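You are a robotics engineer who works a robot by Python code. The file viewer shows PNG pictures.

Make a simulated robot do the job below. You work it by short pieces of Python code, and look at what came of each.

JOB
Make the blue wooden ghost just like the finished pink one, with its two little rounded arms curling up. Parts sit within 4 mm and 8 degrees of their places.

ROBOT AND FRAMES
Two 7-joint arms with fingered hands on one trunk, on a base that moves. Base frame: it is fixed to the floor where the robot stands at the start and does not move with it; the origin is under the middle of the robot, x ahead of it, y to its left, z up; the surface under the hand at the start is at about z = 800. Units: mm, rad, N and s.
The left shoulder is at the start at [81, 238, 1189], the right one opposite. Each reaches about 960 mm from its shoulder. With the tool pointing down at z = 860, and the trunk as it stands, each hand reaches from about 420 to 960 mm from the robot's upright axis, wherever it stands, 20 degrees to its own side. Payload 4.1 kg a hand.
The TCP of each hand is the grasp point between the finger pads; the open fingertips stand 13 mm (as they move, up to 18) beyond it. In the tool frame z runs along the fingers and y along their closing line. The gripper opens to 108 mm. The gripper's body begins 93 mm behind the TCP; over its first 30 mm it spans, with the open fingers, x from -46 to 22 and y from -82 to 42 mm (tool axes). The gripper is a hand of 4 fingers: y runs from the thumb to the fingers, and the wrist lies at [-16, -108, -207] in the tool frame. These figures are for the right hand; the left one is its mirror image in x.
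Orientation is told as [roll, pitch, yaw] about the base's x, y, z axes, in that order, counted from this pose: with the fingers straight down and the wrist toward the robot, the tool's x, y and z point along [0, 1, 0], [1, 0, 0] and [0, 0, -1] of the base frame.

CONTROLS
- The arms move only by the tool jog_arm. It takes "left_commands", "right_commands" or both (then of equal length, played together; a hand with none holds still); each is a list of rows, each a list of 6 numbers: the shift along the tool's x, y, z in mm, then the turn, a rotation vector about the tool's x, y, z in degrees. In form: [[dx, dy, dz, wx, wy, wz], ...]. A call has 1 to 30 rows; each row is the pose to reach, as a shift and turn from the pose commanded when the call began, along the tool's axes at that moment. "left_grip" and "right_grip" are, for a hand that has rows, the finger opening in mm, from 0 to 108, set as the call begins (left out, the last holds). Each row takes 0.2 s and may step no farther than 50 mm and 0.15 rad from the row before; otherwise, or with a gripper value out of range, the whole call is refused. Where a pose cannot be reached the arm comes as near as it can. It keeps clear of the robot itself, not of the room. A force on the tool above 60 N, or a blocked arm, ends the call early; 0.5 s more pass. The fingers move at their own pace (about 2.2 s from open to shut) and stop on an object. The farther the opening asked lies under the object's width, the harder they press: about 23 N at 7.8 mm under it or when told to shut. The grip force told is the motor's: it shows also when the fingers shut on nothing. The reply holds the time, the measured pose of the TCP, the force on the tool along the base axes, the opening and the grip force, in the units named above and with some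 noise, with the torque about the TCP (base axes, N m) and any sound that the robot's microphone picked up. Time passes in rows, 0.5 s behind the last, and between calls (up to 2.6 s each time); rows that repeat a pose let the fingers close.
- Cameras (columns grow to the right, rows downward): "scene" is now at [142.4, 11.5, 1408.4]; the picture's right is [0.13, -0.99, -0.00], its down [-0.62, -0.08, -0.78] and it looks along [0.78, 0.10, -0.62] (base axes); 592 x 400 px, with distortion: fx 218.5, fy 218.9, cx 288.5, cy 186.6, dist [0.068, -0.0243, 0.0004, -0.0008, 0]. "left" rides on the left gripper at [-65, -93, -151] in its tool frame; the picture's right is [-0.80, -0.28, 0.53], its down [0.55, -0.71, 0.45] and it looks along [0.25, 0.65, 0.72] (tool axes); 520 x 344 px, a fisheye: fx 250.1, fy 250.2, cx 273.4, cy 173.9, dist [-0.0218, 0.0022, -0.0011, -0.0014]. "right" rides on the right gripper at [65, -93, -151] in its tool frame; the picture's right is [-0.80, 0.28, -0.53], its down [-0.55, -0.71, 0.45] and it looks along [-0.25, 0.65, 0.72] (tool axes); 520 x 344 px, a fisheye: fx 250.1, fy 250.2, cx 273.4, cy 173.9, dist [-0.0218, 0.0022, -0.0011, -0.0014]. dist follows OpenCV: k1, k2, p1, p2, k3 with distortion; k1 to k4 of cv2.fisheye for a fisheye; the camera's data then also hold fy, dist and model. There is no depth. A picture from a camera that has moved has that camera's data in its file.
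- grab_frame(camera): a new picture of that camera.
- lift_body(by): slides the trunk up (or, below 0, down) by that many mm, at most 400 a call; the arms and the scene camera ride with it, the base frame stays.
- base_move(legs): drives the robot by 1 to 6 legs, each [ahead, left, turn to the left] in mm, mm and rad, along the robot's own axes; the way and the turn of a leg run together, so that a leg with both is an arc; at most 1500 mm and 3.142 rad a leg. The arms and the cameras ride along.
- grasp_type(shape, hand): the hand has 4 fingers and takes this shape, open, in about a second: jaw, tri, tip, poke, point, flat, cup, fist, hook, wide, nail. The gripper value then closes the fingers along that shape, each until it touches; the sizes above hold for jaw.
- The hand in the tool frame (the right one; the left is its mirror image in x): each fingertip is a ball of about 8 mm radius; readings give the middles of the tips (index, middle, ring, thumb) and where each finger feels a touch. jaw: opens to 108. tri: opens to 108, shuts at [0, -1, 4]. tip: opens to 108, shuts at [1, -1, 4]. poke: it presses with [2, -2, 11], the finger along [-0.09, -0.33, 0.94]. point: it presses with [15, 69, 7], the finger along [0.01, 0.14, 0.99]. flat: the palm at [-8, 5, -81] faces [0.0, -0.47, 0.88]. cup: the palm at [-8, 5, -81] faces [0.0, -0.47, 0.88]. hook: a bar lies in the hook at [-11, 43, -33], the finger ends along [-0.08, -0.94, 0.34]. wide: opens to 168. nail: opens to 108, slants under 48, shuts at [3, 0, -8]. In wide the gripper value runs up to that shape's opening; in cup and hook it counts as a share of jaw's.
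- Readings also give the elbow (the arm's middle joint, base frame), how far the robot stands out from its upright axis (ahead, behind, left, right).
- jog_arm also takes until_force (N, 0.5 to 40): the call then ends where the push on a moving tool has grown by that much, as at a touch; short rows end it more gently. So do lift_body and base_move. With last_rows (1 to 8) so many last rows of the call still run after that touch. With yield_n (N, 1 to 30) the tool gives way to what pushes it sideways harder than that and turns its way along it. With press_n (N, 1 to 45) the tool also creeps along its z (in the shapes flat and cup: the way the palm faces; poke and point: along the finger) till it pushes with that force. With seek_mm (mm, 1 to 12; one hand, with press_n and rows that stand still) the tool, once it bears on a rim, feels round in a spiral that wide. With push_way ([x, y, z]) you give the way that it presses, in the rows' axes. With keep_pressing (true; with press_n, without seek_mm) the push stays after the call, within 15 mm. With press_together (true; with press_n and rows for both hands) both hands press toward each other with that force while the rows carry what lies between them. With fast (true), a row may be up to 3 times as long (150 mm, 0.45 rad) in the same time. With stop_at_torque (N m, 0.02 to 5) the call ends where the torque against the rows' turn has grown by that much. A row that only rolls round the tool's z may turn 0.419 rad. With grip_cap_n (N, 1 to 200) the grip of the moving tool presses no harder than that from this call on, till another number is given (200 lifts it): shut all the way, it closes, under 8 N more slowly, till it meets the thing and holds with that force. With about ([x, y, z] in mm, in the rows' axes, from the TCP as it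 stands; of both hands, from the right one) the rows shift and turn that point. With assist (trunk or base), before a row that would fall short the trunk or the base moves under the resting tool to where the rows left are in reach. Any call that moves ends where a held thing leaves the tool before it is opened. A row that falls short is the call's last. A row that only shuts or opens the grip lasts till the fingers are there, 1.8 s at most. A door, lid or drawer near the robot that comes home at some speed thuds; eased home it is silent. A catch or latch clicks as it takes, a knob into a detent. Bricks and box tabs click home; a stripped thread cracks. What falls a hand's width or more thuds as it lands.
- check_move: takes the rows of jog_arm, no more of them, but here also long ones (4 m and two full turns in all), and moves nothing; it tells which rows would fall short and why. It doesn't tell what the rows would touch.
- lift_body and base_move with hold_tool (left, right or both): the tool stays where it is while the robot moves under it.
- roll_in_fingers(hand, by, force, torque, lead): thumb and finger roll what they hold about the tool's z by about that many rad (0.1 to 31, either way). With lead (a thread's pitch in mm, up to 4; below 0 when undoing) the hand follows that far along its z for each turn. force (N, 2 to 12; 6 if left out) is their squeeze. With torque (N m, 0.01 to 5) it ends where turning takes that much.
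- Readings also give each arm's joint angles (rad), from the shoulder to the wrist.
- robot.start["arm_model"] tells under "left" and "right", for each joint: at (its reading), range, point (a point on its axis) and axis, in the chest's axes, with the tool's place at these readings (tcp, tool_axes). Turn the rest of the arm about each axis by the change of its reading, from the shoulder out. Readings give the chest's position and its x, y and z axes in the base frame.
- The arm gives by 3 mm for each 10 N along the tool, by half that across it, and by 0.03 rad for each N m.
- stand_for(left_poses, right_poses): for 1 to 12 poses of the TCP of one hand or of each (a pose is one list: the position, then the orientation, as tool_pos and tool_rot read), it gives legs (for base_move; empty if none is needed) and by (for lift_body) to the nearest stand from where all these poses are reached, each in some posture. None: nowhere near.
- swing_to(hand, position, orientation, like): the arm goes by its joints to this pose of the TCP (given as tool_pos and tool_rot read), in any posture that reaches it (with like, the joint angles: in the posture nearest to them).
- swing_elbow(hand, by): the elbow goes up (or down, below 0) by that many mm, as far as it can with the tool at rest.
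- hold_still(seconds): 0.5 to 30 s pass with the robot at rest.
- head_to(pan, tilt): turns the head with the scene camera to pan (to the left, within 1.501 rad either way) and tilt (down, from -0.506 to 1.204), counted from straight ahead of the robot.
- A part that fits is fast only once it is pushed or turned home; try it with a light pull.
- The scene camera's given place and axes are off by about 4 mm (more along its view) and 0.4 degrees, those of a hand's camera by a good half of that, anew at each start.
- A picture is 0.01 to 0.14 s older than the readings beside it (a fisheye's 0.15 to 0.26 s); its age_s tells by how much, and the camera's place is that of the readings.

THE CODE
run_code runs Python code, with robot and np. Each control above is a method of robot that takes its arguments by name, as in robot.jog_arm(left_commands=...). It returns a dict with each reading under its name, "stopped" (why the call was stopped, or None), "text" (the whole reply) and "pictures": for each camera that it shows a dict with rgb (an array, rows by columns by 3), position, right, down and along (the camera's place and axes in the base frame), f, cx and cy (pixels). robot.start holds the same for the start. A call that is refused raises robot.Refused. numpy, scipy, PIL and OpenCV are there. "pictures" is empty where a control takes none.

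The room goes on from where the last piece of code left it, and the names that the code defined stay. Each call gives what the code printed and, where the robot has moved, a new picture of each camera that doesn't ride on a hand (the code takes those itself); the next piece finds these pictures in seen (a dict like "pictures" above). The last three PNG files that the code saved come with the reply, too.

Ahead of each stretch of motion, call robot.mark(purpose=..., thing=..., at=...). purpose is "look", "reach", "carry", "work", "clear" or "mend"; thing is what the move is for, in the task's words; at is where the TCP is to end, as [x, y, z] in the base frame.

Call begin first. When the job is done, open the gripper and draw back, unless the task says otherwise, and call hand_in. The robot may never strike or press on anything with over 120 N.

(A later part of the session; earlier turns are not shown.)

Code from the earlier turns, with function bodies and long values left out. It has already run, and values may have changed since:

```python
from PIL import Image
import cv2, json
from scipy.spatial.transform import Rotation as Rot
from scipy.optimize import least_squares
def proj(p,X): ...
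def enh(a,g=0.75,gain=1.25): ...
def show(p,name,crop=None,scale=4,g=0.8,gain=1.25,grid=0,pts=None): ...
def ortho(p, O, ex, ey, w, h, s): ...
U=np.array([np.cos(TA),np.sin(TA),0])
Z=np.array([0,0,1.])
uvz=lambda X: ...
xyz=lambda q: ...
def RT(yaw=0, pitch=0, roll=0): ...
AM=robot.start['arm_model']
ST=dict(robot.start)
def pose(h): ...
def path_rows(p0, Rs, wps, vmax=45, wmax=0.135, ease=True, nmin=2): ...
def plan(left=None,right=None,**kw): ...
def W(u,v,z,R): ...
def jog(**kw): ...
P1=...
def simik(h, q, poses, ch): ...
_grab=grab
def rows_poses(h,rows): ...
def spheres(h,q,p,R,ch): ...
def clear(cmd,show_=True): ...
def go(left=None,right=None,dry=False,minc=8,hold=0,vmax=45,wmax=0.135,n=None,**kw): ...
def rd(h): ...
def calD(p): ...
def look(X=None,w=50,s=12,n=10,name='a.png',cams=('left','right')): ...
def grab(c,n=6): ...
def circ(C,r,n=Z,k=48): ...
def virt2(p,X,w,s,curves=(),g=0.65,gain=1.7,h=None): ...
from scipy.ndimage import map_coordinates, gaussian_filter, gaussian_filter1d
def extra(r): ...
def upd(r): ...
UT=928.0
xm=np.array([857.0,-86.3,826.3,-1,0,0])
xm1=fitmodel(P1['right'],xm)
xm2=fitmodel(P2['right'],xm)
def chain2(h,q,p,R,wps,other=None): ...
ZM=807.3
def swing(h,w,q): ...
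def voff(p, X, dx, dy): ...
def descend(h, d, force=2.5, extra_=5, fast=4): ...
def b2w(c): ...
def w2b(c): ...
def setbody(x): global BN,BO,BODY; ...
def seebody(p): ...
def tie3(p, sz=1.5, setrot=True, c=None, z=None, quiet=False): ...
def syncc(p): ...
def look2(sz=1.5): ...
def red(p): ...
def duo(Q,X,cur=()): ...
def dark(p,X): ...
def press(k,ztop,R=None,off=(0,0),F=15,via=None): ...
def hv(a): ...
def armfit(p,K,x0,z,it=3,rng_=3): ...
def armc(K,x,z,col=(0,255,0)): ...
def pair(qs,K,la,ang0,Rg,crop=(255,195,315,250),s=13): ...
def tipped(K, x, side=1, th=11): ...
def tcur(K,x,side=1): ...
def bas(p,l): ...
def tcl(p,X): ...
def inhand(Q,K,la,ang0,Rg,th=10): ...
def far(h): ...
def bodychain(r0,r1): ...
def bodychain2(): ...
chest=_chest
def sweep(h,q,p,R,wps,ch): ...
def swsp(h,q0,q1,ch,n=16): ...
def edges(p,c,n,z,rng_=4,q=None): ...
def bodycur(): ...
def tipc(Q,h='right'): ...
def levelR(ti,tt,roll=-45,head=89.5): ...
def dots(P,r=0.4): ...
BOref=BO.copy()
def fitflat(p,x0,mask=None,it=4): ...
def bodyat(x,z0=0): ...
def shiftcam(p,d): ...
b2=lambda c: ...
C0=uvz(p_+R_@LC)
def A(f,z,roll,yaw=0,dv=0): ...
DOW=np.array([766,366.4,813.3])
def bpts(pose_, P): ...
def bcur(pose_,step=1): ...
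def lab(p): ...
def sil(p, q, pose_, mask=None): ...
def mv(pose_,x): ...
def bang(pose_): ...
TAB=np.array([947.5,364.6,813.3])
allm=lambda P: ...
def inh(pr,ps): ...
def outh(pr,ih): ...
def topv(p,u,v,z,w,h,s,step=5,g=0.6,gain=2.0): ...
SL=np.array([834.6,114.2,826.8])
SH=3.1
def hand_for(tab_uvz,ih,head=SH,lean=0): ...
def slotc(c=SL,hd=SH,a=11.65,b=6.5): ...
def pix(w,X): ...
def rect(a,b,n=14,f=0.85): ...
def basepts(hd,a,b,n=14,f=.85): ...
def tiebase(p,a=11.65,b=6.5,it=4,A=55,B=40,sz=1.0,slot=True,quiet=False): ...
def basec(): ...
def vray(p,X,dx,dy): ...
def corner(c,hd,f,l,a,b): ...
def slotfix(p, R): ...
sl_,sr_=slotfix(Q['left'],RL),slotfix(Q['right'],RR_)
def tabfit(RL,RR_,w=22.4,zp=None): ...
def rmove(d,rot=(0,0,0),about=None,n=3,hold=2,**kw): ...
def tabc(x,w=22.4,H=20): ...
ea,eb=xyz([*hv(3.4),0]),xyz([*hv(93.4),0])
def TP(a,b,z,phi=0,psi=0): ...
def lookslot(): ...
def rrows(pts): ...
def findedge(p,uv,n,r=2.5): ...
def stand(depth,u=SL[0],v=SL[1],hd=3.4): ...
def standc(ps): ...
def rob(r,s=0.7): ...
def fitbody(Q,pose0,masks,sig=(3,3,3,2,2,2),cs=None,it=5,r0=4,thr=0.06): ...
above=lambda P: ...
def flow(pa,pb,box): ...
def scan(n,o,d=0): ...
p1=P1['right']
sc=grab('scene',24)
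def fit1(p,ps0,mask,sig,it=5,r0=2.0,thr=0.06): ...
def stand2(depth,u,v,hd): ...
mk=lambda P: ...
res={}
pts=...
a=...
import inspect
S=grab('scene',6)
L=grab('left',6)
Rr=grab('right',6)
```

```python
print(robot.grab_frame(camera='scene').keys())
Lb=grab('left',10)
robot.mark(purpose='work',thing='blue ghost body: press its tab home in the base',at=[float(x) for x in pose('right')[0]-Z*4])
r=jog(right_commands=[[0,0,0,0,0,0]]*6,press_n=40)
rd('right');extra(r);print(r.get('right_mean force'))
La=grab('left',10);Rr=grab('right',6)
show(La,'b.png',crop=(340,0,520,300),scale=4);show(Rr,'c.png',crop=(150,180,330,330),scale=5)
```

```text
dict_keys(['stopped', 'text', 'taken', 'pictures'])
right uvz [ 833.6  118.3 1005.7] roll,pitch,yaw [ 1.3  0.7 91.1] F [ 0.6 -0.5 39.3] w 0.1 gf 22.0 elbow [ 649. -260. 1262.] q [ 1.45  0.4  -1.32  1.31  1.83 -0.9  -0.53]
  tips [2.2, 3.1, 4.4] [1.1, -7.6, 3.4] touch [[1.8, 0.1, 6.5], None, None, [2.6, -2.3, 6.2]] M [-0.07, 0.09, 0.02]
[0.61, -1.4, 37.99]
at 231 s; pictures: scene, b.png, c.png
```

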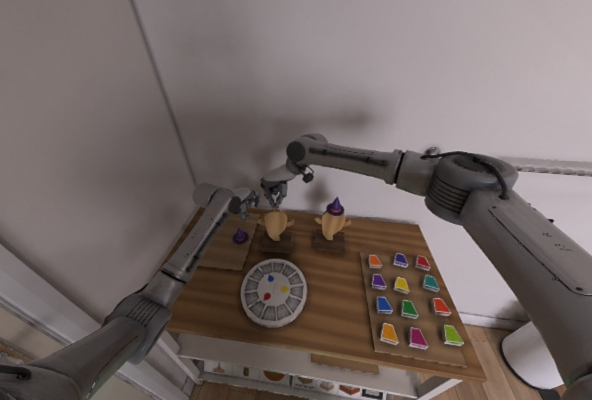

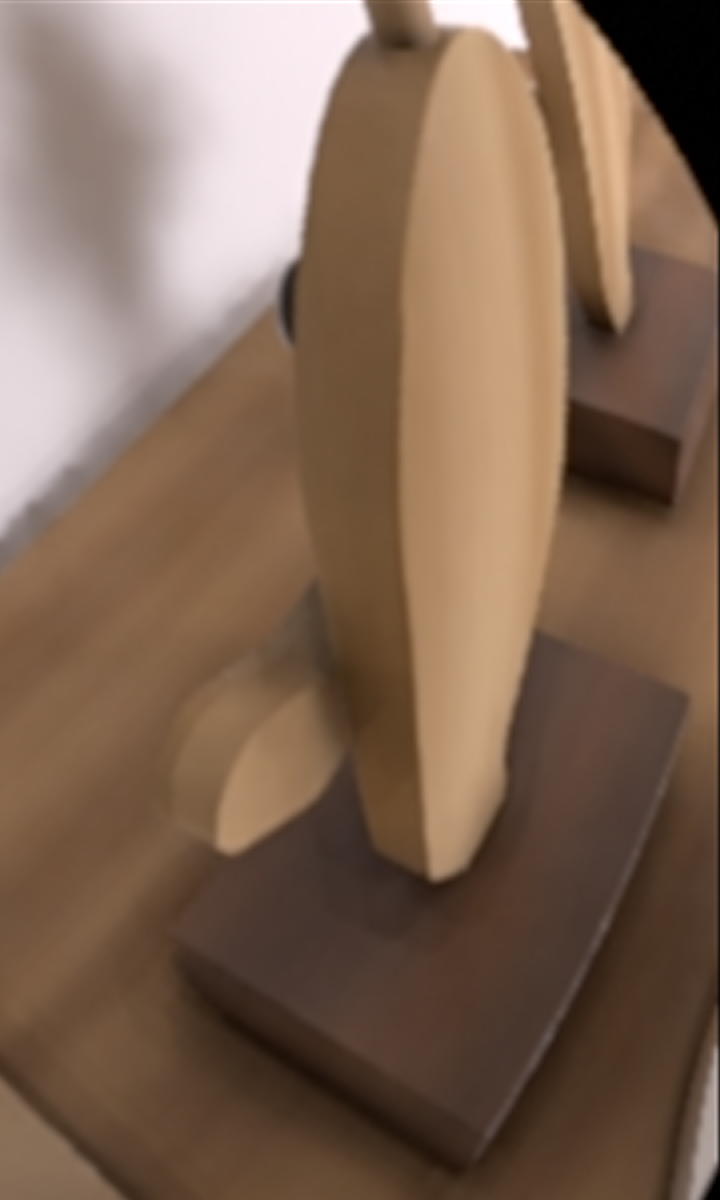

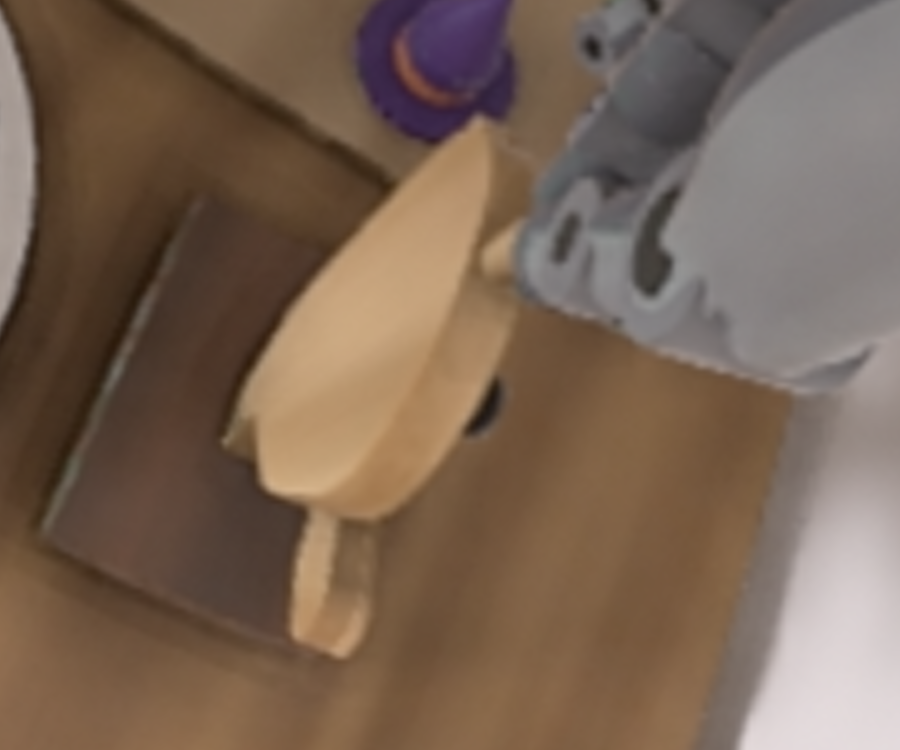

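```python
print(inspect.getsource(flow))
def lk(A,B,pts,win=21):
    a=cv2.cvtColor(np.clip(A['rgb'],0,255).astype(np.float32),cv2.COLOR_RGB2GRAY);b=cv2.cvtColor(np.clip(B['rgb'],0,255).astype(np.float32),cv2.COLOR_RGB2GRAY)
    b=b*a.mean()/b.mean()
    out=[]
    for x,y in pts:
        yy,xx=np.mgrid[y-win//2:y+win//2+1,x-win//2:x+win//2+1].astype(float)
        f=lambda d:(map_coordinates(b,[yy+d[1]/2,xx+d[0]/2],order=3,mode='nearest')*d[2]-map_coordinates(a,[yy-d[1]/2,xx-d[0]/2],order=3,mode='nearest')).ravel()
        out.append(least_squares(f,[0,0,1],diff_step=None,x_scale=[1,1,.01]).x[:2])
    return np.array(out).round(2)
PTS=[(455,12),(440,11),(413,76),(447,215),(397,208),(456,287),(508,176),(494,80)]
print(lk(Lb,La,PTS,17))
print(uvz(Lb['tcp']),uvz(La['tcp']))
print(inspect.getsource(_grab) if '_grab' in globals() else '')
print(robot.grab_frame(camera='scene')['text'])
```

```text
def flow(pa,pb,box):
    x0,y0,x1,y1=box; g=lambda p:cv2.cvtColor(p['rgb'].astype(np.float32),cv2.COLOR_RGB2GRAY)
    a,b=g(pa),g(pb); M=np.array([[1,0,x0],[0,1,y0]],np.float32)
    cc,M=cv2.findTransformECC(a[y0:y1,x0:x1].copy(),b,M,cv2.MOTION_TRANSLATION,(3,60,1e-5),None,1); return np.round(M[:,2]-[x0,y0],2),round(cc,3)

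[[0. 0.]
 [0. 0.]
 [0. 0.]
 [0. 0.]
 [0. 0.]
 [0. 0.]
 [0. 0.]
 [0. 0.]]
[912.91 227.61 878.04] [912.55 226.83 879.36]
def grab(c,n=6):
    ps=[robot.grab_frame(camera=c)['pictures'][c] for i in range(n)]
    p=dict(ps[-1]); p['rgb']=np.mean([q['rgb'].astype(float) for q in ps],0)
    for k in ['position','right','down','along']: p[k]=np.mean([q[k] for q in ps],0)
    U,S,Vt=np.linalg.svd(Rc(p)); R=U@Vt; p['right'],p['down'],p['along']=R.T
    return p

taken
at 231 s; pictures: none, as the robot has not moved
```

```python
BOX={'head top':(425,2,470,30),'eye':(404,60,424,92),'tab':(428,195,470,228),'arm':(378,180,420,218),'base':(430,270,475,298),'model base':(484,62,515,125),'hat':(298,305,375,340)}
for k,bx in BOX.items():
    try: print(k,flow(Lb,La,bx))
    except Exception as e: print(k,'fail')
```

```text
head top (array([-0.73,  1.02]), 0.999)
eye (array([-0.79,  0.93]), 0.999)
tab (array([-0.74,  0.44]), 0.999)
arm (array([-1.04,  0.54]), 0.998)
base (array([-0.66,  0.13]), 0.996)
model base (array([-0.35,  0.34]), 0.999)
hat (array([-0.34,  0.04]), 0.997)
at 231 s; pictures: none, as the robot has not moved
```

```python
rw=rrows([(0,0,0)]); print(ea,eb,uvz(ea),uvz(eb))
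p_,R_=pose('right')
rows=[list(map(float,np.r_[R_.T@(U*a+Z*z),0,0,0])) for a,z in [(1.2,1),(2.4,2),(2.4,2),(2.4,2)]]
r=jog(right_commands=rows);rd('right');extra(r);print(uvz(r.get('right_mean force')))
Lc=grab('left',10)
for k,bx in BOX.items():
    try: print(k,flow(La,Lc,bx))
    except Exception as e: print(k,'fail')
```

```text
[ 0.99 -0.11  0.  ] [0.11 0.99 0.  ] [1.   0.06 0.  ] [-0.06  1.    0.  ]
right uvz [ 836.   117.9 1005.1] roll,pitch,yaw [ 1.4  0.6 91.1] F [-0.4 -0.6 37.2] w 0.1 gf 22.5 elbow [ 646. -258. 1262.] q [ 1.45  0.39 -1.32  1.29  1.84 -0.91 -0.53]
  tips [2.2, 3.1, 4.4] [1.1, -7.6, 3.4] touch [[2.1, -0.1, 6.5], None, None, [1.5, -3.1, 5.4]] M [-0.03, 0.09, -0.03]
[-0.12 -1.33 36.64]
head top (array([-2.63,  0.22]), 0.996)
eye (array([-2.15,  0.67]), 0.992)
tab (array([-0.37, -0.05]), 0.998)
arm (array([-0.94, -1.08]), 0.995)
base (array([ 0.13, -0.01]), 0.997)
model base (array([0.05, 0.09]), 1.0)
hat (array([ 0.26, -0.06]), 0.998)
at 233 s; pictures: scene
```

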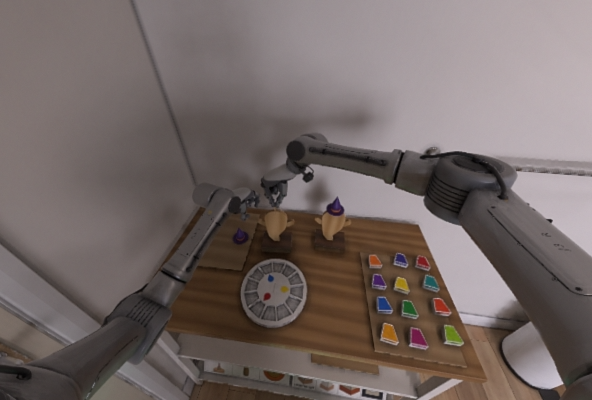

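```python
import re
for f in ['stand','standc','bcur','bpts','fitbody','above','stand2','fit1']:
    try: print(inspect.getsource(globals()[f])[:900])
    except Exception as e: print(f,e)
print(BOref.shape,TAB,DOW,C0,SL,SH)
im=np.full((900,900,3),255,np.uint8)
c=BOref[:,:2].mean(0)
for a in BOref: cv2.circle(im,(int(450-(a[1]-c[1])*4.5),int(450-(a[0]-c[0])*4.5)),1,(0,0,0),-1)
Image.fromarray(im).save('a.png')
```

```text
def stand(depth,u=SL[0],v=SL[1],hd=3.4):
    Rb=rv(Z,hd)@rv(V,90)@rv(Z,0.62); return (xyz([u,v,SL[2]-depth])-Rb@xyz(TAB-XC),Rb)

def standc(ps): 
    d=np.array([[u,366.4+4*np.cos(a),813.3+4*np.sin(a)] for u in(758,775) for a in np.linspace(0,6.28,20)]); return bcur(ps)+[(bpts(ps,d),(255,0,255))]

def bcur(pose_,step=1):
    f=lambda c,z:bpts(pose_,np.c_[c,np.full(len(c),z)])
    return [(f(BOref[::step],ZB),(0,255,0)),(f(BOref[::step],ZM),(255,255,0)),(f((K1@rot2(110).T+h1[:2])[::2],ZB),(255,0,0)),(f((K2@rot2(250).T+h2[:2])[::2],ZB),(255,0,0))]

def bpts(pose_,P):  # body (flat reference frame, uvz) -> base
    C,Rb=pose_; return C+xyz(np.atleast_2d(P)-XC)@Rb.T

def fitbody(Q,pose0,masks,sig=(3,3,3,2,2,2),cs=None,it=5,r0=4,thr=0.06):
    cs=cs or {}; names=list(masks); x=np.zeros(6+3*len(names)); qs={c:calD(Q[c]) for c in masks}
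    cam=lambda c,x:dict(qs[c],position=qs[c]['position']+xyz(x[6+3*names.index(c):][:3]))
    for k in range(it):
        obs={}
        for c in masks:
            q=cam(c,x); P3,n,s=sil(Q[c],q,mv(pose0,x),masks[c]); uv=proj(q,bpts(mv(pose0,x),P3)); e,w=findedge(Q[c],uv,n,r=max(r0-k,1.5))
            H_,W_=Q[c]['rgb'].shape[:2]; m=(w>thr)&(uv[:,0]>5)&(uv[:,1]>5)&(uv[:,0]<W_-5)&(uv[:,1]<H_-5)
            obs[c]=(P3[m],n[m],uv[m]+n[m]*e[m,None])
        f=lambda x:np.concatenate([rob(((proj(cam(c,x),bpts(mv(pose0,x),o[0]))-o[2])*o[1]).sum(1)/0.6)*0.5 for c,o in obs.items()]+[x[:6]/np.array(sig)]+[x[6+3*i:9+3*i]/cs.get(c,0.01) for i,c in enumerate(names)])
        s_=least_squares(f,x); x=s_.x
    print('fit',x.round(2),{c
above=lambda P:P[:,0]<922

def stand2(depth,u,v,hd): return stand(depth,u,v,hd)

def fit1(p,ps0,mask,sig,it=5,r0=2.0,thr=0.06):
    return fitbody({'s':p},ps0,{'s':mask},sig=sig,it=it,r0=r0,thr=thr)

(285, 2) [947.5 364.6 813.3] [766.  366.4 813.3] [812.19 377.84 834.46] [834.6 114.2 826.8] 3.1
at 233 s; pictures: a.png
```

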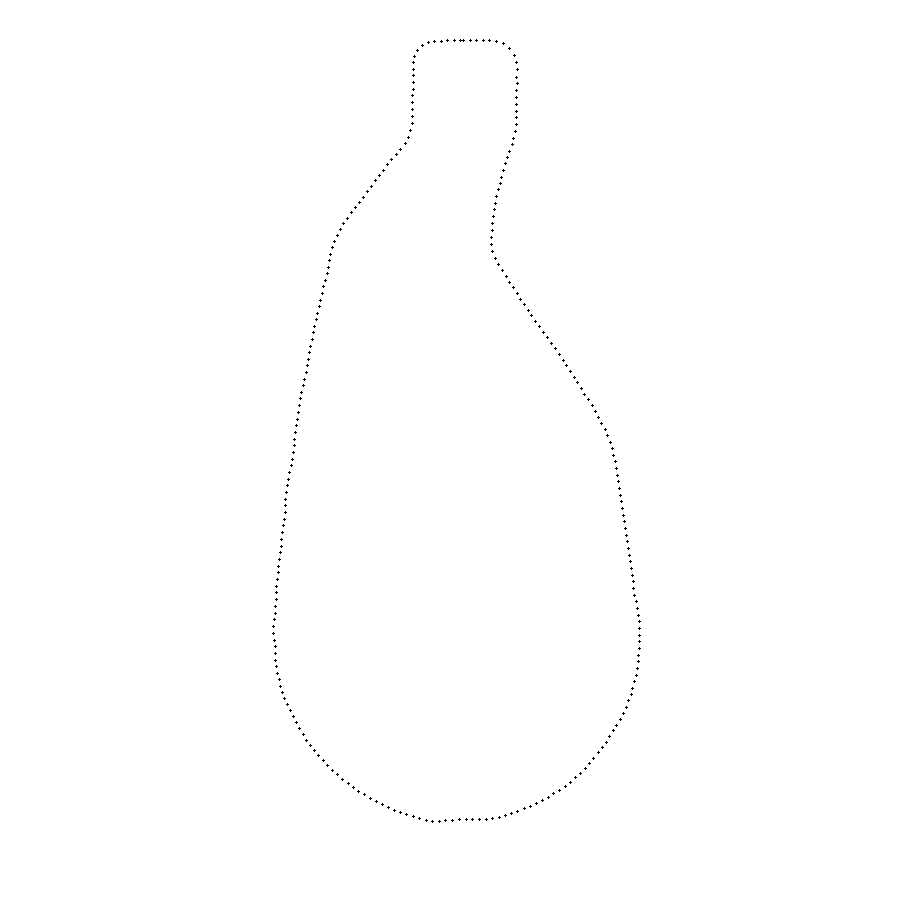

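```python
allp=[]
def collect(o,nm,d=0):
    if isinstance(o,dict):
        if 'rgb' in o and 'position' in o: allp.append((nm,o))
        elif d<2:
            for k,v in o.items(): collect(v,nm+'.'+str(k),d+1)
for k,v in list(globals().items()):
    if not k.startswith('_') and k not in('allp','seen','ST'): collect(v,k)
uniq={}
for nm,p in allp: uniq.setdefault(id(p['rgb']),(nm,p))
def views(Xc,maxd=420,w=80,s=3.5,name='a.png'):
    out=[];pos=[]
    for nm,p in uniq.values():
        if p.get('model')!='fisheye': continue
        d=Xc-np.array(p['position']);D=np.linalg.norm(d)
        if D>maxd or d@np.array(p['along'])<0.3*D: continue
        uv=proj(p,Xc)[0]
        if not(15<uv[0]<505 and 12<uv[1]<332): continue
        if any(np.linalg.norm(np.array(p['position'])-a)<25 for a in pos): continue
        c_=p['rgb'][int(uv[1]),int(uv[0])].astype(float)
        if not(c_[2]>c_[1]*1.2): continue
        pos.append(np.array(p['position']))
        d/=D; ex=np.cross(d,Z); ex/=np.linalg.norm(ex); ey=np.cross(d,ex)
        im=enh(ortho(p,Xc,ex,ey,w,w,s),0.6,2.0).copy(); dd=uvz(-d)
        cv2.putText(im,'%s az%.0f el%.0f D%.0f'%(nm,np.degrees(np.arctan2(dd[1],dd[0])),np.degrees(np.arcsin(dd[2])),D),(2,12),0,0.4,(255,255,0),1); out.append(im)
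    print(len(out)); out=out[:20]
    while len(out)%5: out.append(out[0]*0)
    Image.fromarray(np.vstack([np.hstack(out[i:i+5]) for i in range(0,len(out),5)])).save(name)
views(xyz([837,261,835]),name='a.png')
views(xyz([861,-84,1008]),maxd=520,name='b.png')
```

```text
15
2
at 233 s; pictures: a.png, b.png
```

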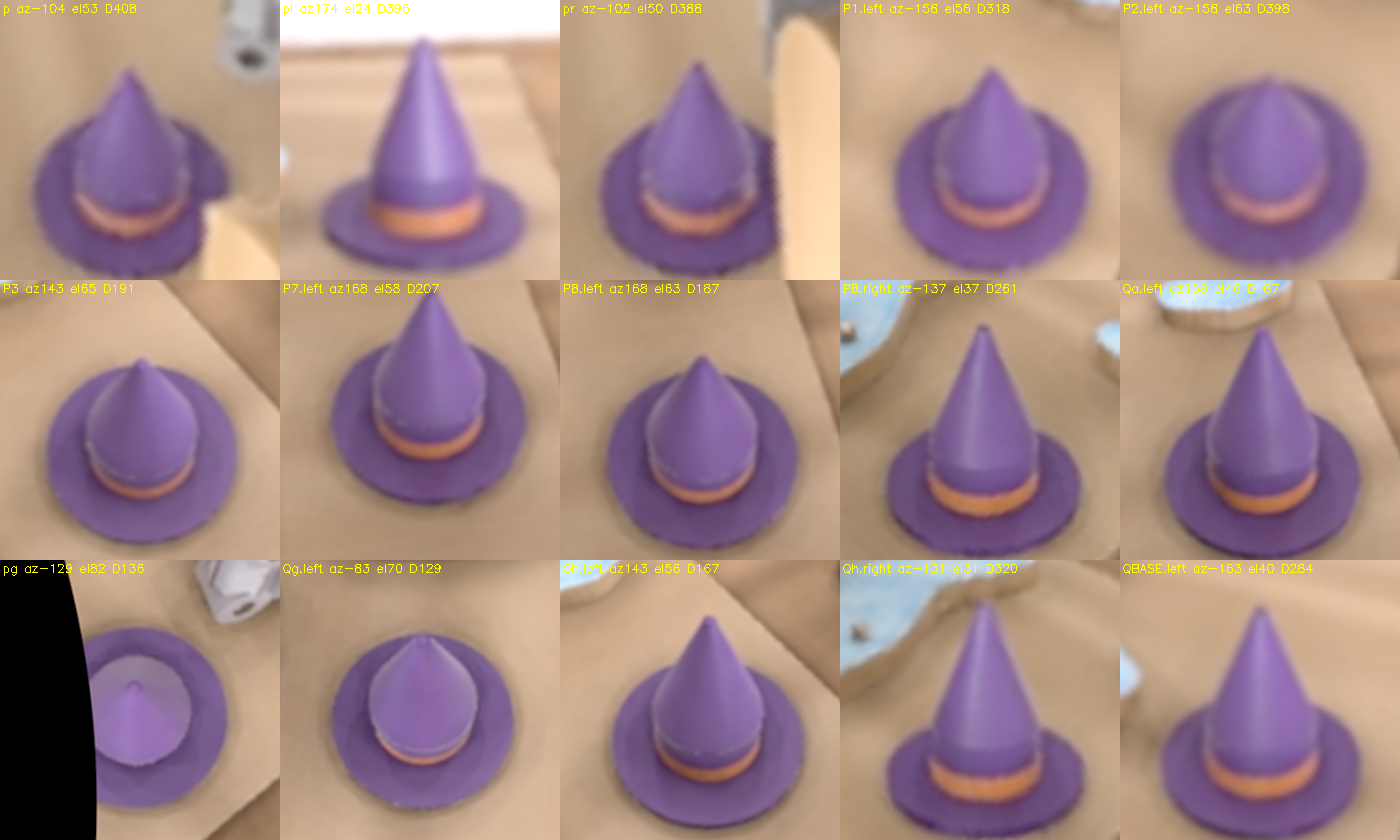

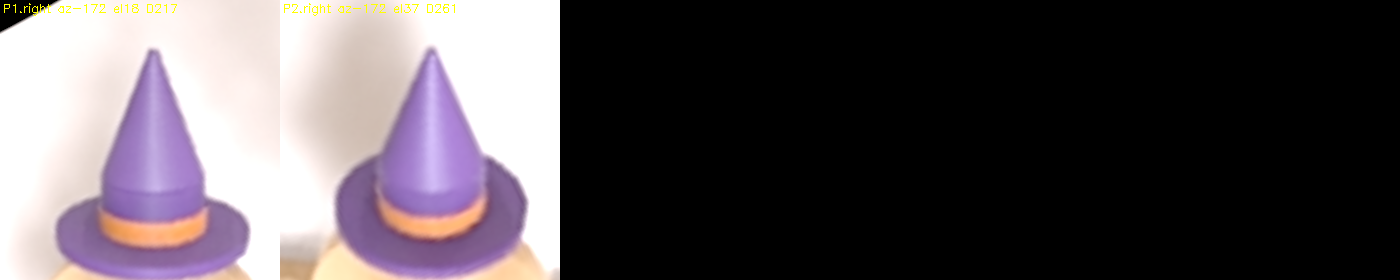

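```python
print(sl_,sr_)
q,p,R=chain2('left',ST['left_joint angles'],*pose('left'),[('over',[W(875,252,905,RT(-10,4,-2)),W(837,261,895,RT(-5))]),('down',[W(837,261,830,RT(-5))]),('up',[W(837,255,900,RT(-5)),W(835,215,1010,RT(-5)),W(835,115,1045,RT(-5))]),('on',[W(835,115,1002,RT(-5))])])
```

```text
[2.03 1.07 0.  ] [0.55 0.82 0.  ]
over err 0.0 0.0 [ 0.4   0.35 -0.22  1.78  0.28 -1.44  0.31] [427. 342. 961.] {} (46, 'cam', 'fing', 2)
down err 0.0 0.0 [ 0.35  0.33 -0.25  1.66  0.24 -1.27  0.29] [407. 334. 948.] {} (66, 'cam', 'fing', 0)
up err 0.0 0.0 [ 0.7   0.2  -0.35  1.9   0.2  -1.85  0.53] [ 522.  261. 1012.] {} (-26, 'fing', 'hand', 10)
on err 0.0 0.0 [ 0.63  0.2  -0.38  1.87  0.16 -1.75  0.53] [500. 266. 993.] {} (-35, 'hand', 'hand', 3)
at 233 s; pictures: none, as the robot has not moved
```

```python
print(AM['left']['range'])
ch=chest(); Tg=xyz([835,115,998])
qL1=simik('left',q,[W(835,115,1035,RT(-5))],ch)[0][0]
spL=spheres('left',q,*W(835,115,1002,RT(-5)),ch)+spheres('left',qL1,*W(835,115,1035,RT(-5)),ch)+[('f',xyz([835,115,1010]),45)]
rng=np.random.default_rng(1); p0,R0_=pose('right'); q0=np.array(ST['right_joint angles'])
def boxd(P,lo,hi): return np.linalg.norm(np.maximum(np.maximum(np.array(lo)-P,P-np.array(hi)),0))
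def rpx(p,R,X):
    cpos=p+R@[65,-93,-151.]; d=X-cpos; D=np.linalg.norm(d); l=R.T@d/D; cx,cy,cz=l@[-0.8,0.28,-0.53],l@[-0.55,-0.71,0.45],l@[-0.25,0.65,0.72]; th=np.arccos(np.clip(cz,-1,1))
    return 273+250*th*cx/np.hypot(cx,cy),174+250*th*cy/np.hypot(cx,cy)
def hsp(p,R): return [(n,p+R@np.array(l,float),r) for n,l,r in [('cam',[65,-93,-151],28),('hand',[-12,-65,-150],45),('hand',[-30,15,-105],27),('hand',[0,15,-105],27),('hand',[-30,-40,-120],25),('hand',[0,-55,-90],27),('fing',[-35,28,-65],14),('fing',[5,35,-55],14),('tip',[0,0,0],16),('tip',[0,-30,-35],16),('tip',[0,22,-28],14),('wrist',[-16,-108,-207],55)]]
def cl_(sp):
    m=1e9
    for n,c_,r in sp:
        P=uvz(c_); m=min(m,boxd(P,[835,-152,800],[897,-22,985])-r,boxd(P,[828,-117,980],[894,-51,1040])-r,boxd(P,[820,45,800],[865,185,1000])-r,1033-P[0]-r,P[2]-830-r)
        m=min(m,min(np.linalg.norm(c_-b[1])-r-b[2] for b in spL))
    return m
C_=[]
for i in range(60000):
    yaw,pit,rol=rng.uniform(20,130),rng.uniform(-10,70),rng.uniform(-45,45); D=rng.uniform(110,220); az=np.radians(rng.uniform(-170,-60)); el=rng.uniform(0,35)
    R=RT(yaw,pit,rol); cp=Tg+xyz(D*np.array([np.cos(az)*np.cos(np.radians(el)),np.sin(az)*np.cos(np.radians(el)),np.sin(np.radians(el))])); p=cp-R@[65,-93,-151.]
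    x,y=rpx(p,R,Tg); mg=250*35/D
    if not(y>mg+5 and y<344-mg-5 and x<240-mg and np.hypot(x-273,y-174)<262-mg): continue
    c=cl_(hsp(p,R))
    if c<22: continue
    C_.append((el*1.0+D*0.15+abs(np.degrees(az)+80)*0.25+np.degrees(Rot.from_matrix(R0_.T@R).magnitude())*0.2,yaw,pit,rol,D,np.degrees(az),el,c,x,y,p,R))
C_.sort(key=lambda a:a[0]); print(len(C_)); n=0
for c in C_[:60]:
    S_,f=path_rows(p0,R0_,[(p0+Z*30,R0_),(c[-2],c[-1])]); o=simik('right',q0,[f(t) for t in np.linspace(0,1,14)],ch)
    if max(a[1] for a in o)>1: continue
    sp=spheres('right',o[-1][0],c[-2],c[-1],ch)
    print(np.round(c[:10]),uvz(c[-2]).round(),o[-1][0],round(cl_(sp)),uvz(sp[0][1]).round()); n+=1
    if n>14: break
```

```text
[[-1.15192, 2.96706], [-0.40143, 2.56563], [-2.56563, 2.56563], [0.03491, 2.51327], [-2.86234, 2.86234], [-2.00713, 2.00713], [-3.00197, 3.00197]]
269
[ 54.  76.  16.  -4. 113. -83.  32.  23. 145.  90.] [952. 127. 943.] [ 1.3   0.2  -1.14  0.79  1.85 -0.67 -0.84] 26 [ 628. -206. 1191.]
[ 57.  84.  23.  -9. 147. -81.  30.  23. 138. 103.] [958. 119. 980.] [ 1.27  0.24 -1.    0.83  1.94 -0.74 -1.1 ] 23 [ 630. -228. 1189.]
[  58.   43.   66.  -33.  114. -147.    5.   22.   91.  160.] [ 922.   33. 1055.] [ 0.42 -0.08 -0.29  1.36 -2.02 -0.18  1.81] 22 [ 422. -197.  943.]
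[  59.   54.   59.  -39.  146. -145.    4.   26.  126.  157.] [ 900.   38. 1048.] [ 0.36 -0.12 -0.38  1.46 -1.07 -0.11  0.76] 26 [ 398. -183.  934.]
[  60.   41.   59.  -39.  140. -152.    2.   34.  119.  127.] [ 893.   14. 1042.] [ 0.52  0.19 -0.79  1.49 -1.22 -0.72  1.28] 36 [ 461. -282.  962.]
[  61.   30.   58.  -42.  121. -159.    2.   29.  100.   98.] [ 890.   -6. 1045.] [ 0.76  0.3  -1.16  1.48 -0.98 -1.29  1.34] 36 [ 530. -301. 1023.]
[ 61.  71.   9.   1. 149. -86.  33.  23. 164.  81.] [940.  80. 944.] [ 1.32  0.31 -1.25  0.92  1.83 -0.73 -0.61] 23 [ 635. -243. 1208.]
[  61.   54.   50.  -44.  124. -138.   11.   24.  101.  110.] [ 930.   32. 1052.] [ 0.62  0.21 -0.76  1.45 -0.92 -0.54  0.98] 24 [ 492. -282.  985.]
[  62.   48.   44.  -43.  126. -141.   11.   23.  122.   85.] [ 926.   20. 1038.] [ 0.77  0.35 -1.03  1.51 -0.72 -0.85  1.04] 23 [ 534. -319. 1031.]
[  62.   59.   53.  -39.  195. -139.    2.   25.  151.  134.] [ 873.   14. 1033.] [ 0.38  0.17 -0.62  1.64 -0.69 -0.29  0.63] 25 [ 414. -284.  936.]
[  62.   37.   57.  -34.  130. -150.    7.   30.  105.  130.] [ 907.   17. 1043.] [ 0.57  0.21 -0.81  1.47 -1.09 -0.74  1.24] 30 [ 476. -283.  973.]
[ 63.  81.  27. -18. 148. -83.  33.  28.  95.  99.] [ 979.  112. 1011.] [ 1.25  0.35 -1.1   1.07  1.78 -0.46 -0.89] 28 [ 629. -270. 1189.]
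[ 63.  77.  19.  -8. 168. -84.  32.  25. 134.  95.] [963.  86. 985.] [ 1.28  0.36 -1.14  1.01  1.83 -0.63 -0.8 ] 25 [ 633. -268. 1203.]
[ 64.  75.  24.  -8. 139. -91.  34.  22. 131. 127.] [953. 114. 986.] [ 1.26  0.37 -1.19  1.12  1.74 -0.46 -0.65] 22 [ 630. -275. 1192.]
[  64.   63.   57.  -39.  193. -145.    3.   22.  158.  179.] [ 860.   39. 1044.] [ 0.35  0.09 -0.58  1.65 -0.64 -0.2   0.54] 22 [ 400. -257.  928.]
at 233 s; pictures: none, as the robot has not moved
```

```python
wRo=(xyz([956,112,984]),RT(84,22,-9))
pR,RR=pose('right')
WR=[(pR+Z*16-U*1.5,RR),(pR+Z*42+U*8,RR),W(905,114,1040,RT(87,12,-4)),(wRo[0]+Z*9,wRo[1])]
WL=[W(900,236,900,RT(-16,8,-4)),W(837,261,903,RT(-5))]
cmd=plan(left=WL,right=WR,vmax=30)
print(clear(cmd))
PP=rows_poses('right',cmd['right_commands']); o=simik('right',ST['right_joint angles'],PP,ch)
def cl2(sp):
    m={}
    for n,c_,r in sp:
        P=uvz(c_)
        for k,d in dict(mb=boxd(P,[835,-152,800],[897,-22,985]),mh=boxd(P,[828,-117,980],[894,-51,1040]),blue=boxd(P,[825,45,800],[865,185,1000]),wall=1033-P[0]).items():
            if k not in m or d-r<m[k][0]: m[k]=(round(d-r),n)
    return m
for (qq,_,_),(p,R) in zip(o,PP): print(uvz(p).round(),cl2(spheres('right',qq,p,R,ch)+hsp(p,R)))
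print(rpx(*wRo,Tg),uvz(wRo[0]+wRo[1]@[65,-93,-151.]))
print(robot.check_move(**cmd)['text'])
```

```text
left 8 rows {'lwall': (87, 'elbow', 6), 'bwall': (79, 'fing', 0), 'table': (114, 'elbow', 7), 'lever': (69, 'elbow', 7), 'model': (214, 'cam', 3)} maxerr 0.0 0.0 q [ 0.41  0.36 -0.21  1.79  0.28 -1.46  0.31] elbow [430. 343. 963.]
right 8 rows {'lwall': (350, 'fing', 1), 'bwall': (39, 'fing', 7), 'table': (225, 'hand', 7), 'lever': (535, 'fing', 0), 'model': (21, 'cam', 7)} maxerr 0.0 0.0 q [ 1.28  0.29 -1.03  0.89  1.93 -0.73 -1.03] elbow [ 632. -242. 1197.]
arms (np.float64(55.14528417062449), 'cam', 'fing', 0)
21
[ 835.  118. 1014.] {'mb': (111, 'tip'), 'mh': (102, 'hand'), 'blue': (-2, 'tip'), 'wall': (120, 'wrist')}
[ 839.  118. 1041.] {'mb': (126, 'tip'), 'mh': (117, 'hand'), 'blue': (25, 'tip'), 'wall': (116, 'wrist')}
[ 856.  117. 1046.] {'mb': (128, 'tip'), 'mh': (118, 'hand'), 'blue': (30, 'tip'), 'wall': (102, 'wrist')}
[ 887.  115. 1043.] {'mb': (119, 'tip'), 'mh': (103, 'hand'), 'blue': (32, 'tip'), 'wall': (88, 'wrist')}
[ 913.  114. 1037.] {'mb': (111, 'tip'), 'mh': (89, 'hand'), 'blue': (45, 'tip'), 'wall': (73, 'hand')}
[ 934.  113. 1022.] {'mb': (94, 'hand'), 'mh': (70, 'cam'), 'blue': (56, 'tip'), 'wall': (56, 'hand')}
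[ 951.  112. 1001.] {'mb': (74, 'hand'), 'mh': (40, 'cam'), 'blue': (64, 'tip'), 'wall': (43, 'fing')}
[956. 112. 993.] {'mb': (67, 'hand'), 'mh': (30, 'cam'), 'blue': (62, 'hand'), 'wall': (39, 'fing')}
(np.float64(140.83380395550307), np.float64(106.41812858375043)) [ 854.2   -16.35 1078.01]
every row is in reach
left fingertips at the last pose, as now bent (base frame): [[898.0, 104.0, 908.0], [870.0, 122.0, 952.0], [871.0, 140.0, 961.0], [844.0, 120.0, 910.0]]
right fingertips at the last pose, as now bent (base frame): [[961.0, -53.0, 971.0], [953.0, -82.0, 1032.0], [968.0, -92.0, 1042.0], [959.0, -62.0, 969.0]]
at 233 s; pictures: scene
```

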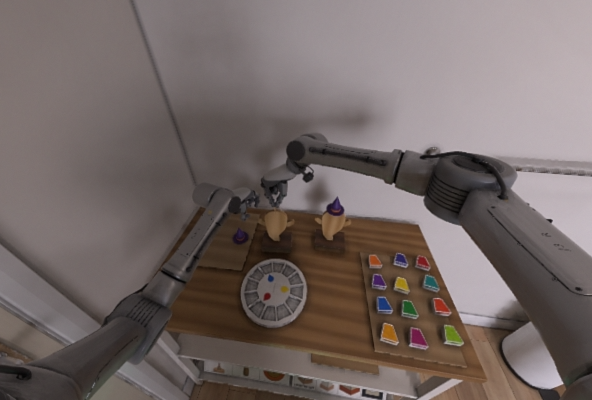

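```python
WR=[(pR+Z*24-U*1.5,RR),(pR+Z*54+U*3,RR),W(905,114,1058,RT(87,12,-4)),(wRo[0]+Z*19,wRo[1])]
cmd=plan(left=WL,right=WR,vmax=28)
print(np.round(cmd['right_commands'],1)); print(robot.check_move(**cmd)['text'])
robot.mark(purpose='reach',thing='purple hat (left hand); the right hand lifts off the body and goes aside',at=[float(x) for x in WL[-1][0]])
r=go(left=WL,right=WR,vmax=28)
r=upd(robot.grasp_type(shape='tri',hand='left')); rd('left'); print(ST['left_fingertips'])
Q=look(n=10); show(Q['left'],'a.png',scale=2); show(Q['right'],'b.png',scale=2)
```

```text
[[   1.1    0.1   -7.5    0.     0.     0. ]
 [   2.     0.3  -30.6    0.     0.     0. ]
 [  -2.5    0.5  -54.1   -0.    -0.     0. ]
 [ -25.9   -1.3  -54.4   -3.7   -1.9    1.4]
 [ -58.9   -4.   -54.6   -9.7   -4.9    3.7]
 [ -81.9   -5.6  -50.3  -13.9   -7.3    5.4]
 [-101.6   -7.   -31.5  -17.5   -9.4    6.9]
 [-115.6   -7.9   -9.1  -20.1  -11.1    8. ]
 [-119.8   -8.1   -0.9  -20.9  -11.6    8.4]]
every row is in reach
left fingertips at the last pose, as now bent (base frame): [[898.0, 104.0, 908.0], [870.0, 122.0, 952.0], [871.0, 140.0, 961.0], [844.0, 120.0, 910.0]]
right fingertips at the last pose, as now bent (base frame): [[961.0, -52.0, 981.0], [953.0, -82.0, 1042.0], [968.0, -92.0, 1052.0], [959.0, -62.0, 979.0]]
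left 9 rows {'lwall': (87, 'elbow', 7), 'bwall': (79, 'fing', 0), 'table': (114, 'elbow', 8), 'lever': (69, 'elbow', 8), 'model': (214, 'cam', 4)} maxerr 0.0 0.0 q [ 0.41  0.36 -0.21  1.79  0.28 -1.46  0.31] elbow [430. 343. 963.]
right 9 rows {'lwall': (350, 'fing', 2), 'bwall': (39, 'fing', 8), 'table': (235, 'hand', 8), 'lever': (535, 'fing', 0), 'model': (31, 'cam', 8)} maxerr 0.0 0.0 q [ 1.29  0.3  -1.04  0.92  1.92 -0.73 -1.  ] elbow [ 634. -245. 1203.]
arms (np.float64(55.53044453154082), 'cam', 'fing', 0)
left uvz [837.3 261.  901.7] roll,pitch,yaw [ 0.1 -0.2 -4.8] F [-0.2 -0.5 -0.8] w 40.0 gf 0.1 elbow [427. 341. 961.] q [ 0.39  0.35 -0.21  1.82  0.27 -1.48  0.32]
  tips [[-1.2, 28.1, -6.6], [10.3, -3.5, -51.1], [26.9, -7.9, -59.8], [1.0, -28.2, -9.8]]
right uvz [956.6 112.3 985.9] roll,pitch,yaw [-8.7 21.3 83.9] F [-0.3  0.2 -0.2] w 0.1 gf 21.7 elbow [ 635. -251. 1196.] q [ 1.27  0.31 -1.06  0.96  1.9  -0.71 -0.98]
  tips [[2.2, 3.1, 4.4], [-9.2, -3.5, -62.5], [-27.3, -4.8, -71.4], [1.1, -7.6, 3.4]]
left uvz [837.4 261.  901.5] roll,pitch,yaw [ 0.1 -0.2 -4.8] F [ 0.9  0.8 -0.4] w 102.8 gf 0.0 elbow [427. 341. 961.] q [ 0.39  0.35 -0.21  1.82  0.27 -1.48  0.32]
  tips [-10.0, 60.0, 4.4] [6.2, -59.8, 2.5] touch None M [0.04, -0.01, -0.02]
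[[-10.0, 60.0, 4.4], [10.9, 55.9, 4.1], [26.9, -7.9, -59.8], [6.2, -59.8, 2.5]]
tcp {'left': array([837.4, 264.2, 901.7]), 'right': array([956.4, 111.9, 986.9])}
at 237 s; pictures: scene, a.png, b.png
```

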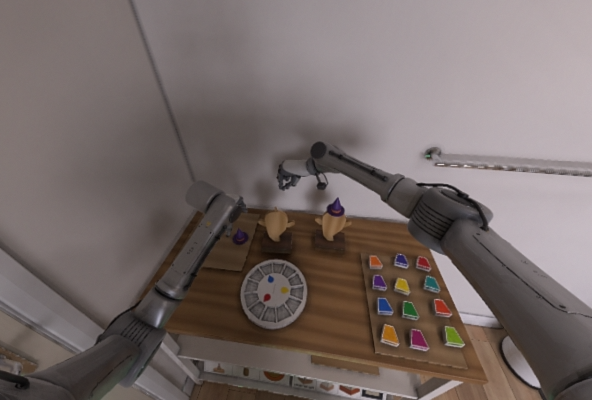

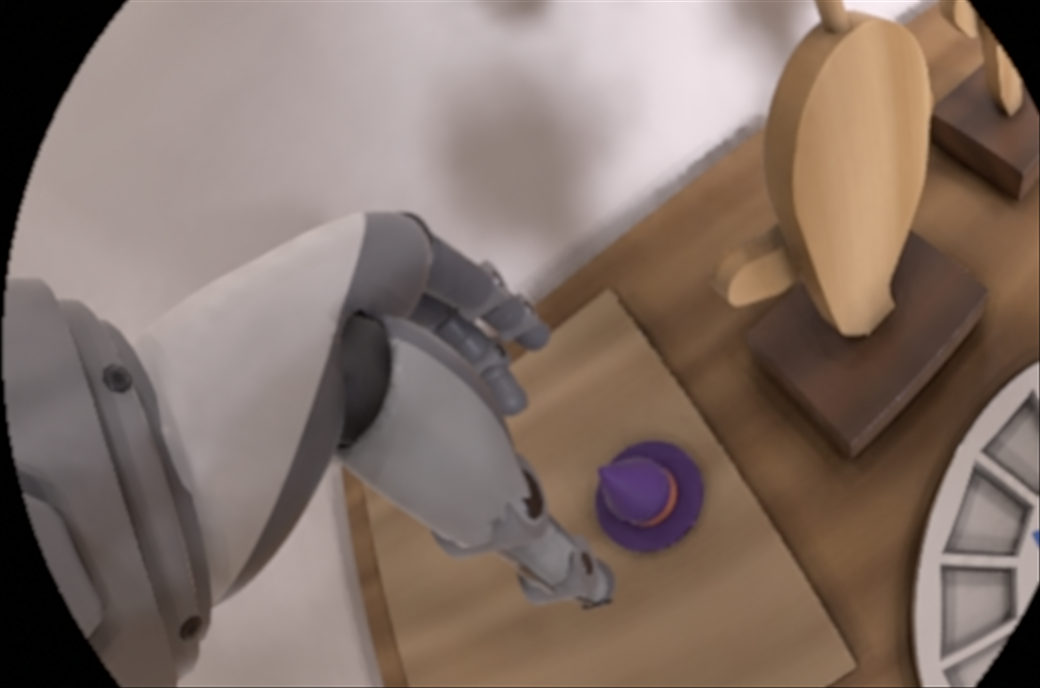

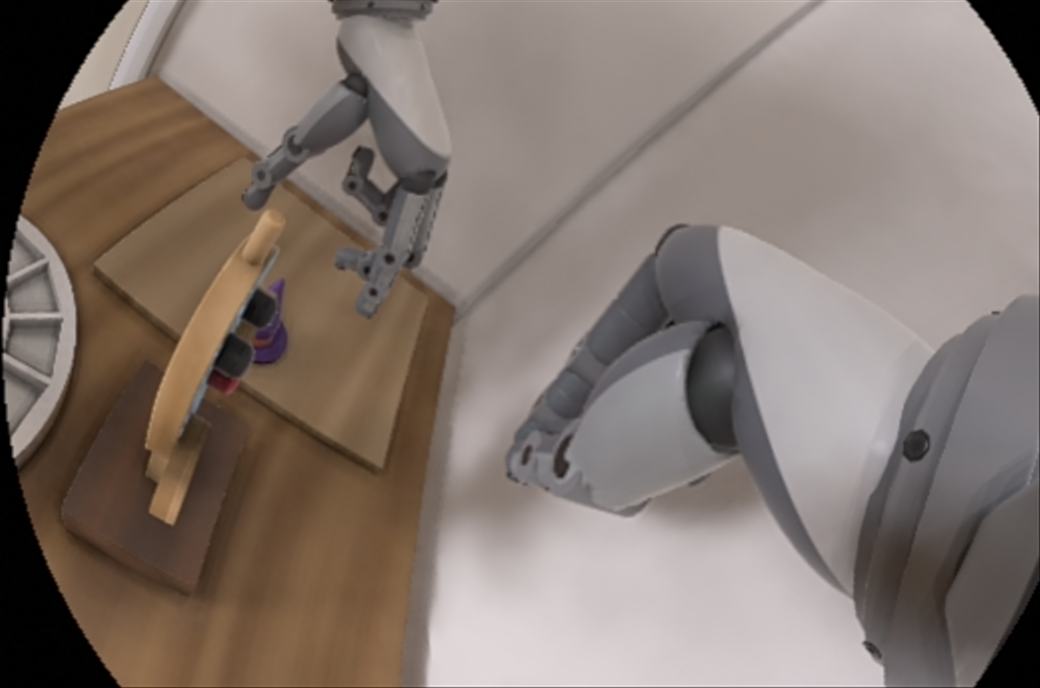

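```python
HS=np.array([30,4,15.5,20,59,1.2,16,10.5])  # Rbrim,t,rc,hc,ht,rtip,rband,hband
def hatsil(C,n,c,HS,sel=None):
    Rb,t,rc,hc,ht,rt,rb,hb=HS
    d=c-C; hz=d@n; a=d-hz*n; Dh=np.linalg.norm(a); a/=Dh; b=np.cross(n,a)
    P=[];Tn=[];K=[]
    e=lambda f:np.outer(np.cos(f),a)+np.outer(np.sin(f),b); de=lambda f:-np.outer(np.sin(f),a)+np.outer(np.cos(f),b)
    f=np.radians(np.arange(-78,79,4)); P+=[C+Rb*e(f)];Tn+=[de(f)];K+=[0]*len(f)
    f=np.radians(np.arange(92,269,4)); P+=[C+Rb*e(f)+t*n];Tn+=[de(f)];K+=[1]*len(f)
    f=np.radians(np.arange(-64,65,8)); P+=[C+rb*e(f)+t*n,C+rb*e(f)+hb*n];Tn+=[de(f)]*2;K+=[2]*len(f)+[3]*len(f)
    k=(rc-rt)/(ht-hc); ha=hc+rc/k; cs=np.clip(k*(ha-hz)/Dh,-1,1); f0=np.arccos(cs)
    s=np.linspace(0.1,0.95,14)
    for sg in(1,-1):
        ee=e(np.array([sg*f0]))[0]; A=C+rc*ee+hc*n; B=C+rt*ee+ht*n; P+=[A+np.outer(s,B-A)];Tn+=[np.tile((B-A)/np.linalg.norm(B-A),(len(s),1))];K+=[4]*len(s)
    P+=[(C+ht*n-a*rt*0.8)[None]]*3;Tn+=[b[None]]*3;K+=[5]*3
    return np.vstack(P),np.vstack(Tn),np.array(K)
def hatvis(P,K,C,n,c,HS):
    ok=np.ones(len(P),bool); Rb,t,rc,hc,ht,rt,rb,hb=HS
    for i in np.where(K==1)[0]:
        X=P[i]+np.outer(np.linspace(0,90,60),(c-P[i])/np.linalg.norm(c-P[i]))-C; z=X@n; r=np.linalg.norm(X-np.outer(z,n),axis=1)
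        ok[i]=not((r<np.interp(z,[0,hc,ht],[rc,rc,rt])+3)&(z<ht+3)).any()
    return ok
def hatobs(p,q,C,n,HS,r,mask=None,thr=0.08):
    P,Tn,K=hatsil(C,n,q['position'],HS); ok=hatvis(P,K,C,n,q['position'],HS)
    uv=proj(q,P); tt=proj(q,P+Tn*0.5)-uv; tt/=np.linalg.norm(tt,axis=1)[:,None]; nn=np.c_[tt[:,1],-tt[:,0]]
    e,w=findedge(p,uv,nn,r=r); ok&=(w>thr)&(uv[:,0]>4)&(uv[:,1]>4)&(uv[:,0]<516)&(uv[:,1]<340)
    if mask is not None: ok&=mask(P,K,uv)
    return ok,nn,uv+nn*e[:,None]
def hatres(q,C,n,HS,o):
    P,_,_=hatsil(C,n,q['position'],HS); return ((proj(q,P)-o[2])*o[1]).sum(1)[o[0]]
def hatcur(C,n=Z,c=None):
    return [(circ(C,HS[0],n),(0,255,0)),(circ(C+n*HS[1],HS[0],n),(255,255,0)),(circ(C+n*HS[7],HS[6],n),(0,255,255)),(circ(C+n*HS[4],HS[5],n,8),(255,0,0))]
Q=look(n=12)
VW=[('now',Q['left'])]+[(nm,p) for nm,p in uniq.values() if nm in('P3','P7.left','P8.left','P8.right','Qa.left','Qg.left','Qh.left','Qh.right','QBASE.left')]
for nm,p in VW: p.setdefault('cam','right' if 'right' in nm else 'left')
qs_=[calD(p) for nm,p in VW]; Xh=xyz([837,261,ZM]); x=np.r_[HS,np.zeros(2*len(VW))]; HS0=HS.copy()
Cof=lambda x,i:Xh+xyz([x[8+2*i],x[9+2*i],0])
for r_ in(5,4,3,2,1.5,1.5):
    ob=[hatobs(p,qs_[i],Cof(x,i),Z,x[:8],r_) for i,(nm,p) in enumerate(VW)]
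    f=lambda x:np.concatenate([rob(hatres(qs_[i],Cof(x,i),Z,x[:8],ob[i])/0.4) for i in range(len(VW))]+[(x[:8]-HS0)/(1.0 if r_<4 else 0.1)])
    x=least_squares(f,x).x
HS=x[:8]; print(HS.round(2))
for i,(nm,p) in enumerate(VW): print(nm,uvz(Cof(x,i)).round(1),ob[i][0].sum(),np.median(abs(hatres(qs_[i],Cof(x,i),Z,HS,ob[i]))).round(2))
Xh=Cof(x,0)
Image.fromarray(np.hstack([virt2(VW[i][1],Cof(x,i)+Z*22,80,6,hatcur(Cof(x,i))) for i in(0,1,4)])).save('a.png')
```

```text
tcp {'left': array([837.4, 264.2, 901.7]), 'right': array([956.4, 111.9, 986.9])}
[29.95  4.15 16.16 20.26 58.93  1.07 16.3  11.76]
now [836.1 263.2 807.3] 126 0.19
P3 [836.6 261.8 807.3] 103 0.22
P7.left [838.2 261.1 807.3] 110 0.17
P8.left [836.5 261.9 807.3] 100 0.21
P8.right [836.8 261.  807.3] 125 0.17
Qa.left [836.1 260.8 807.3] 112 0.2
Qg.left [838.7 262.  807.3] 92 0.23
Qh.left [838.2 261.9 807.3] 93 0.17
Qh.right [838.4 260.8 807.3] 127 0.18
QBASE.left [837.9 262.  807.3] 123 0.19
at 237 s; pictures: a.png
```

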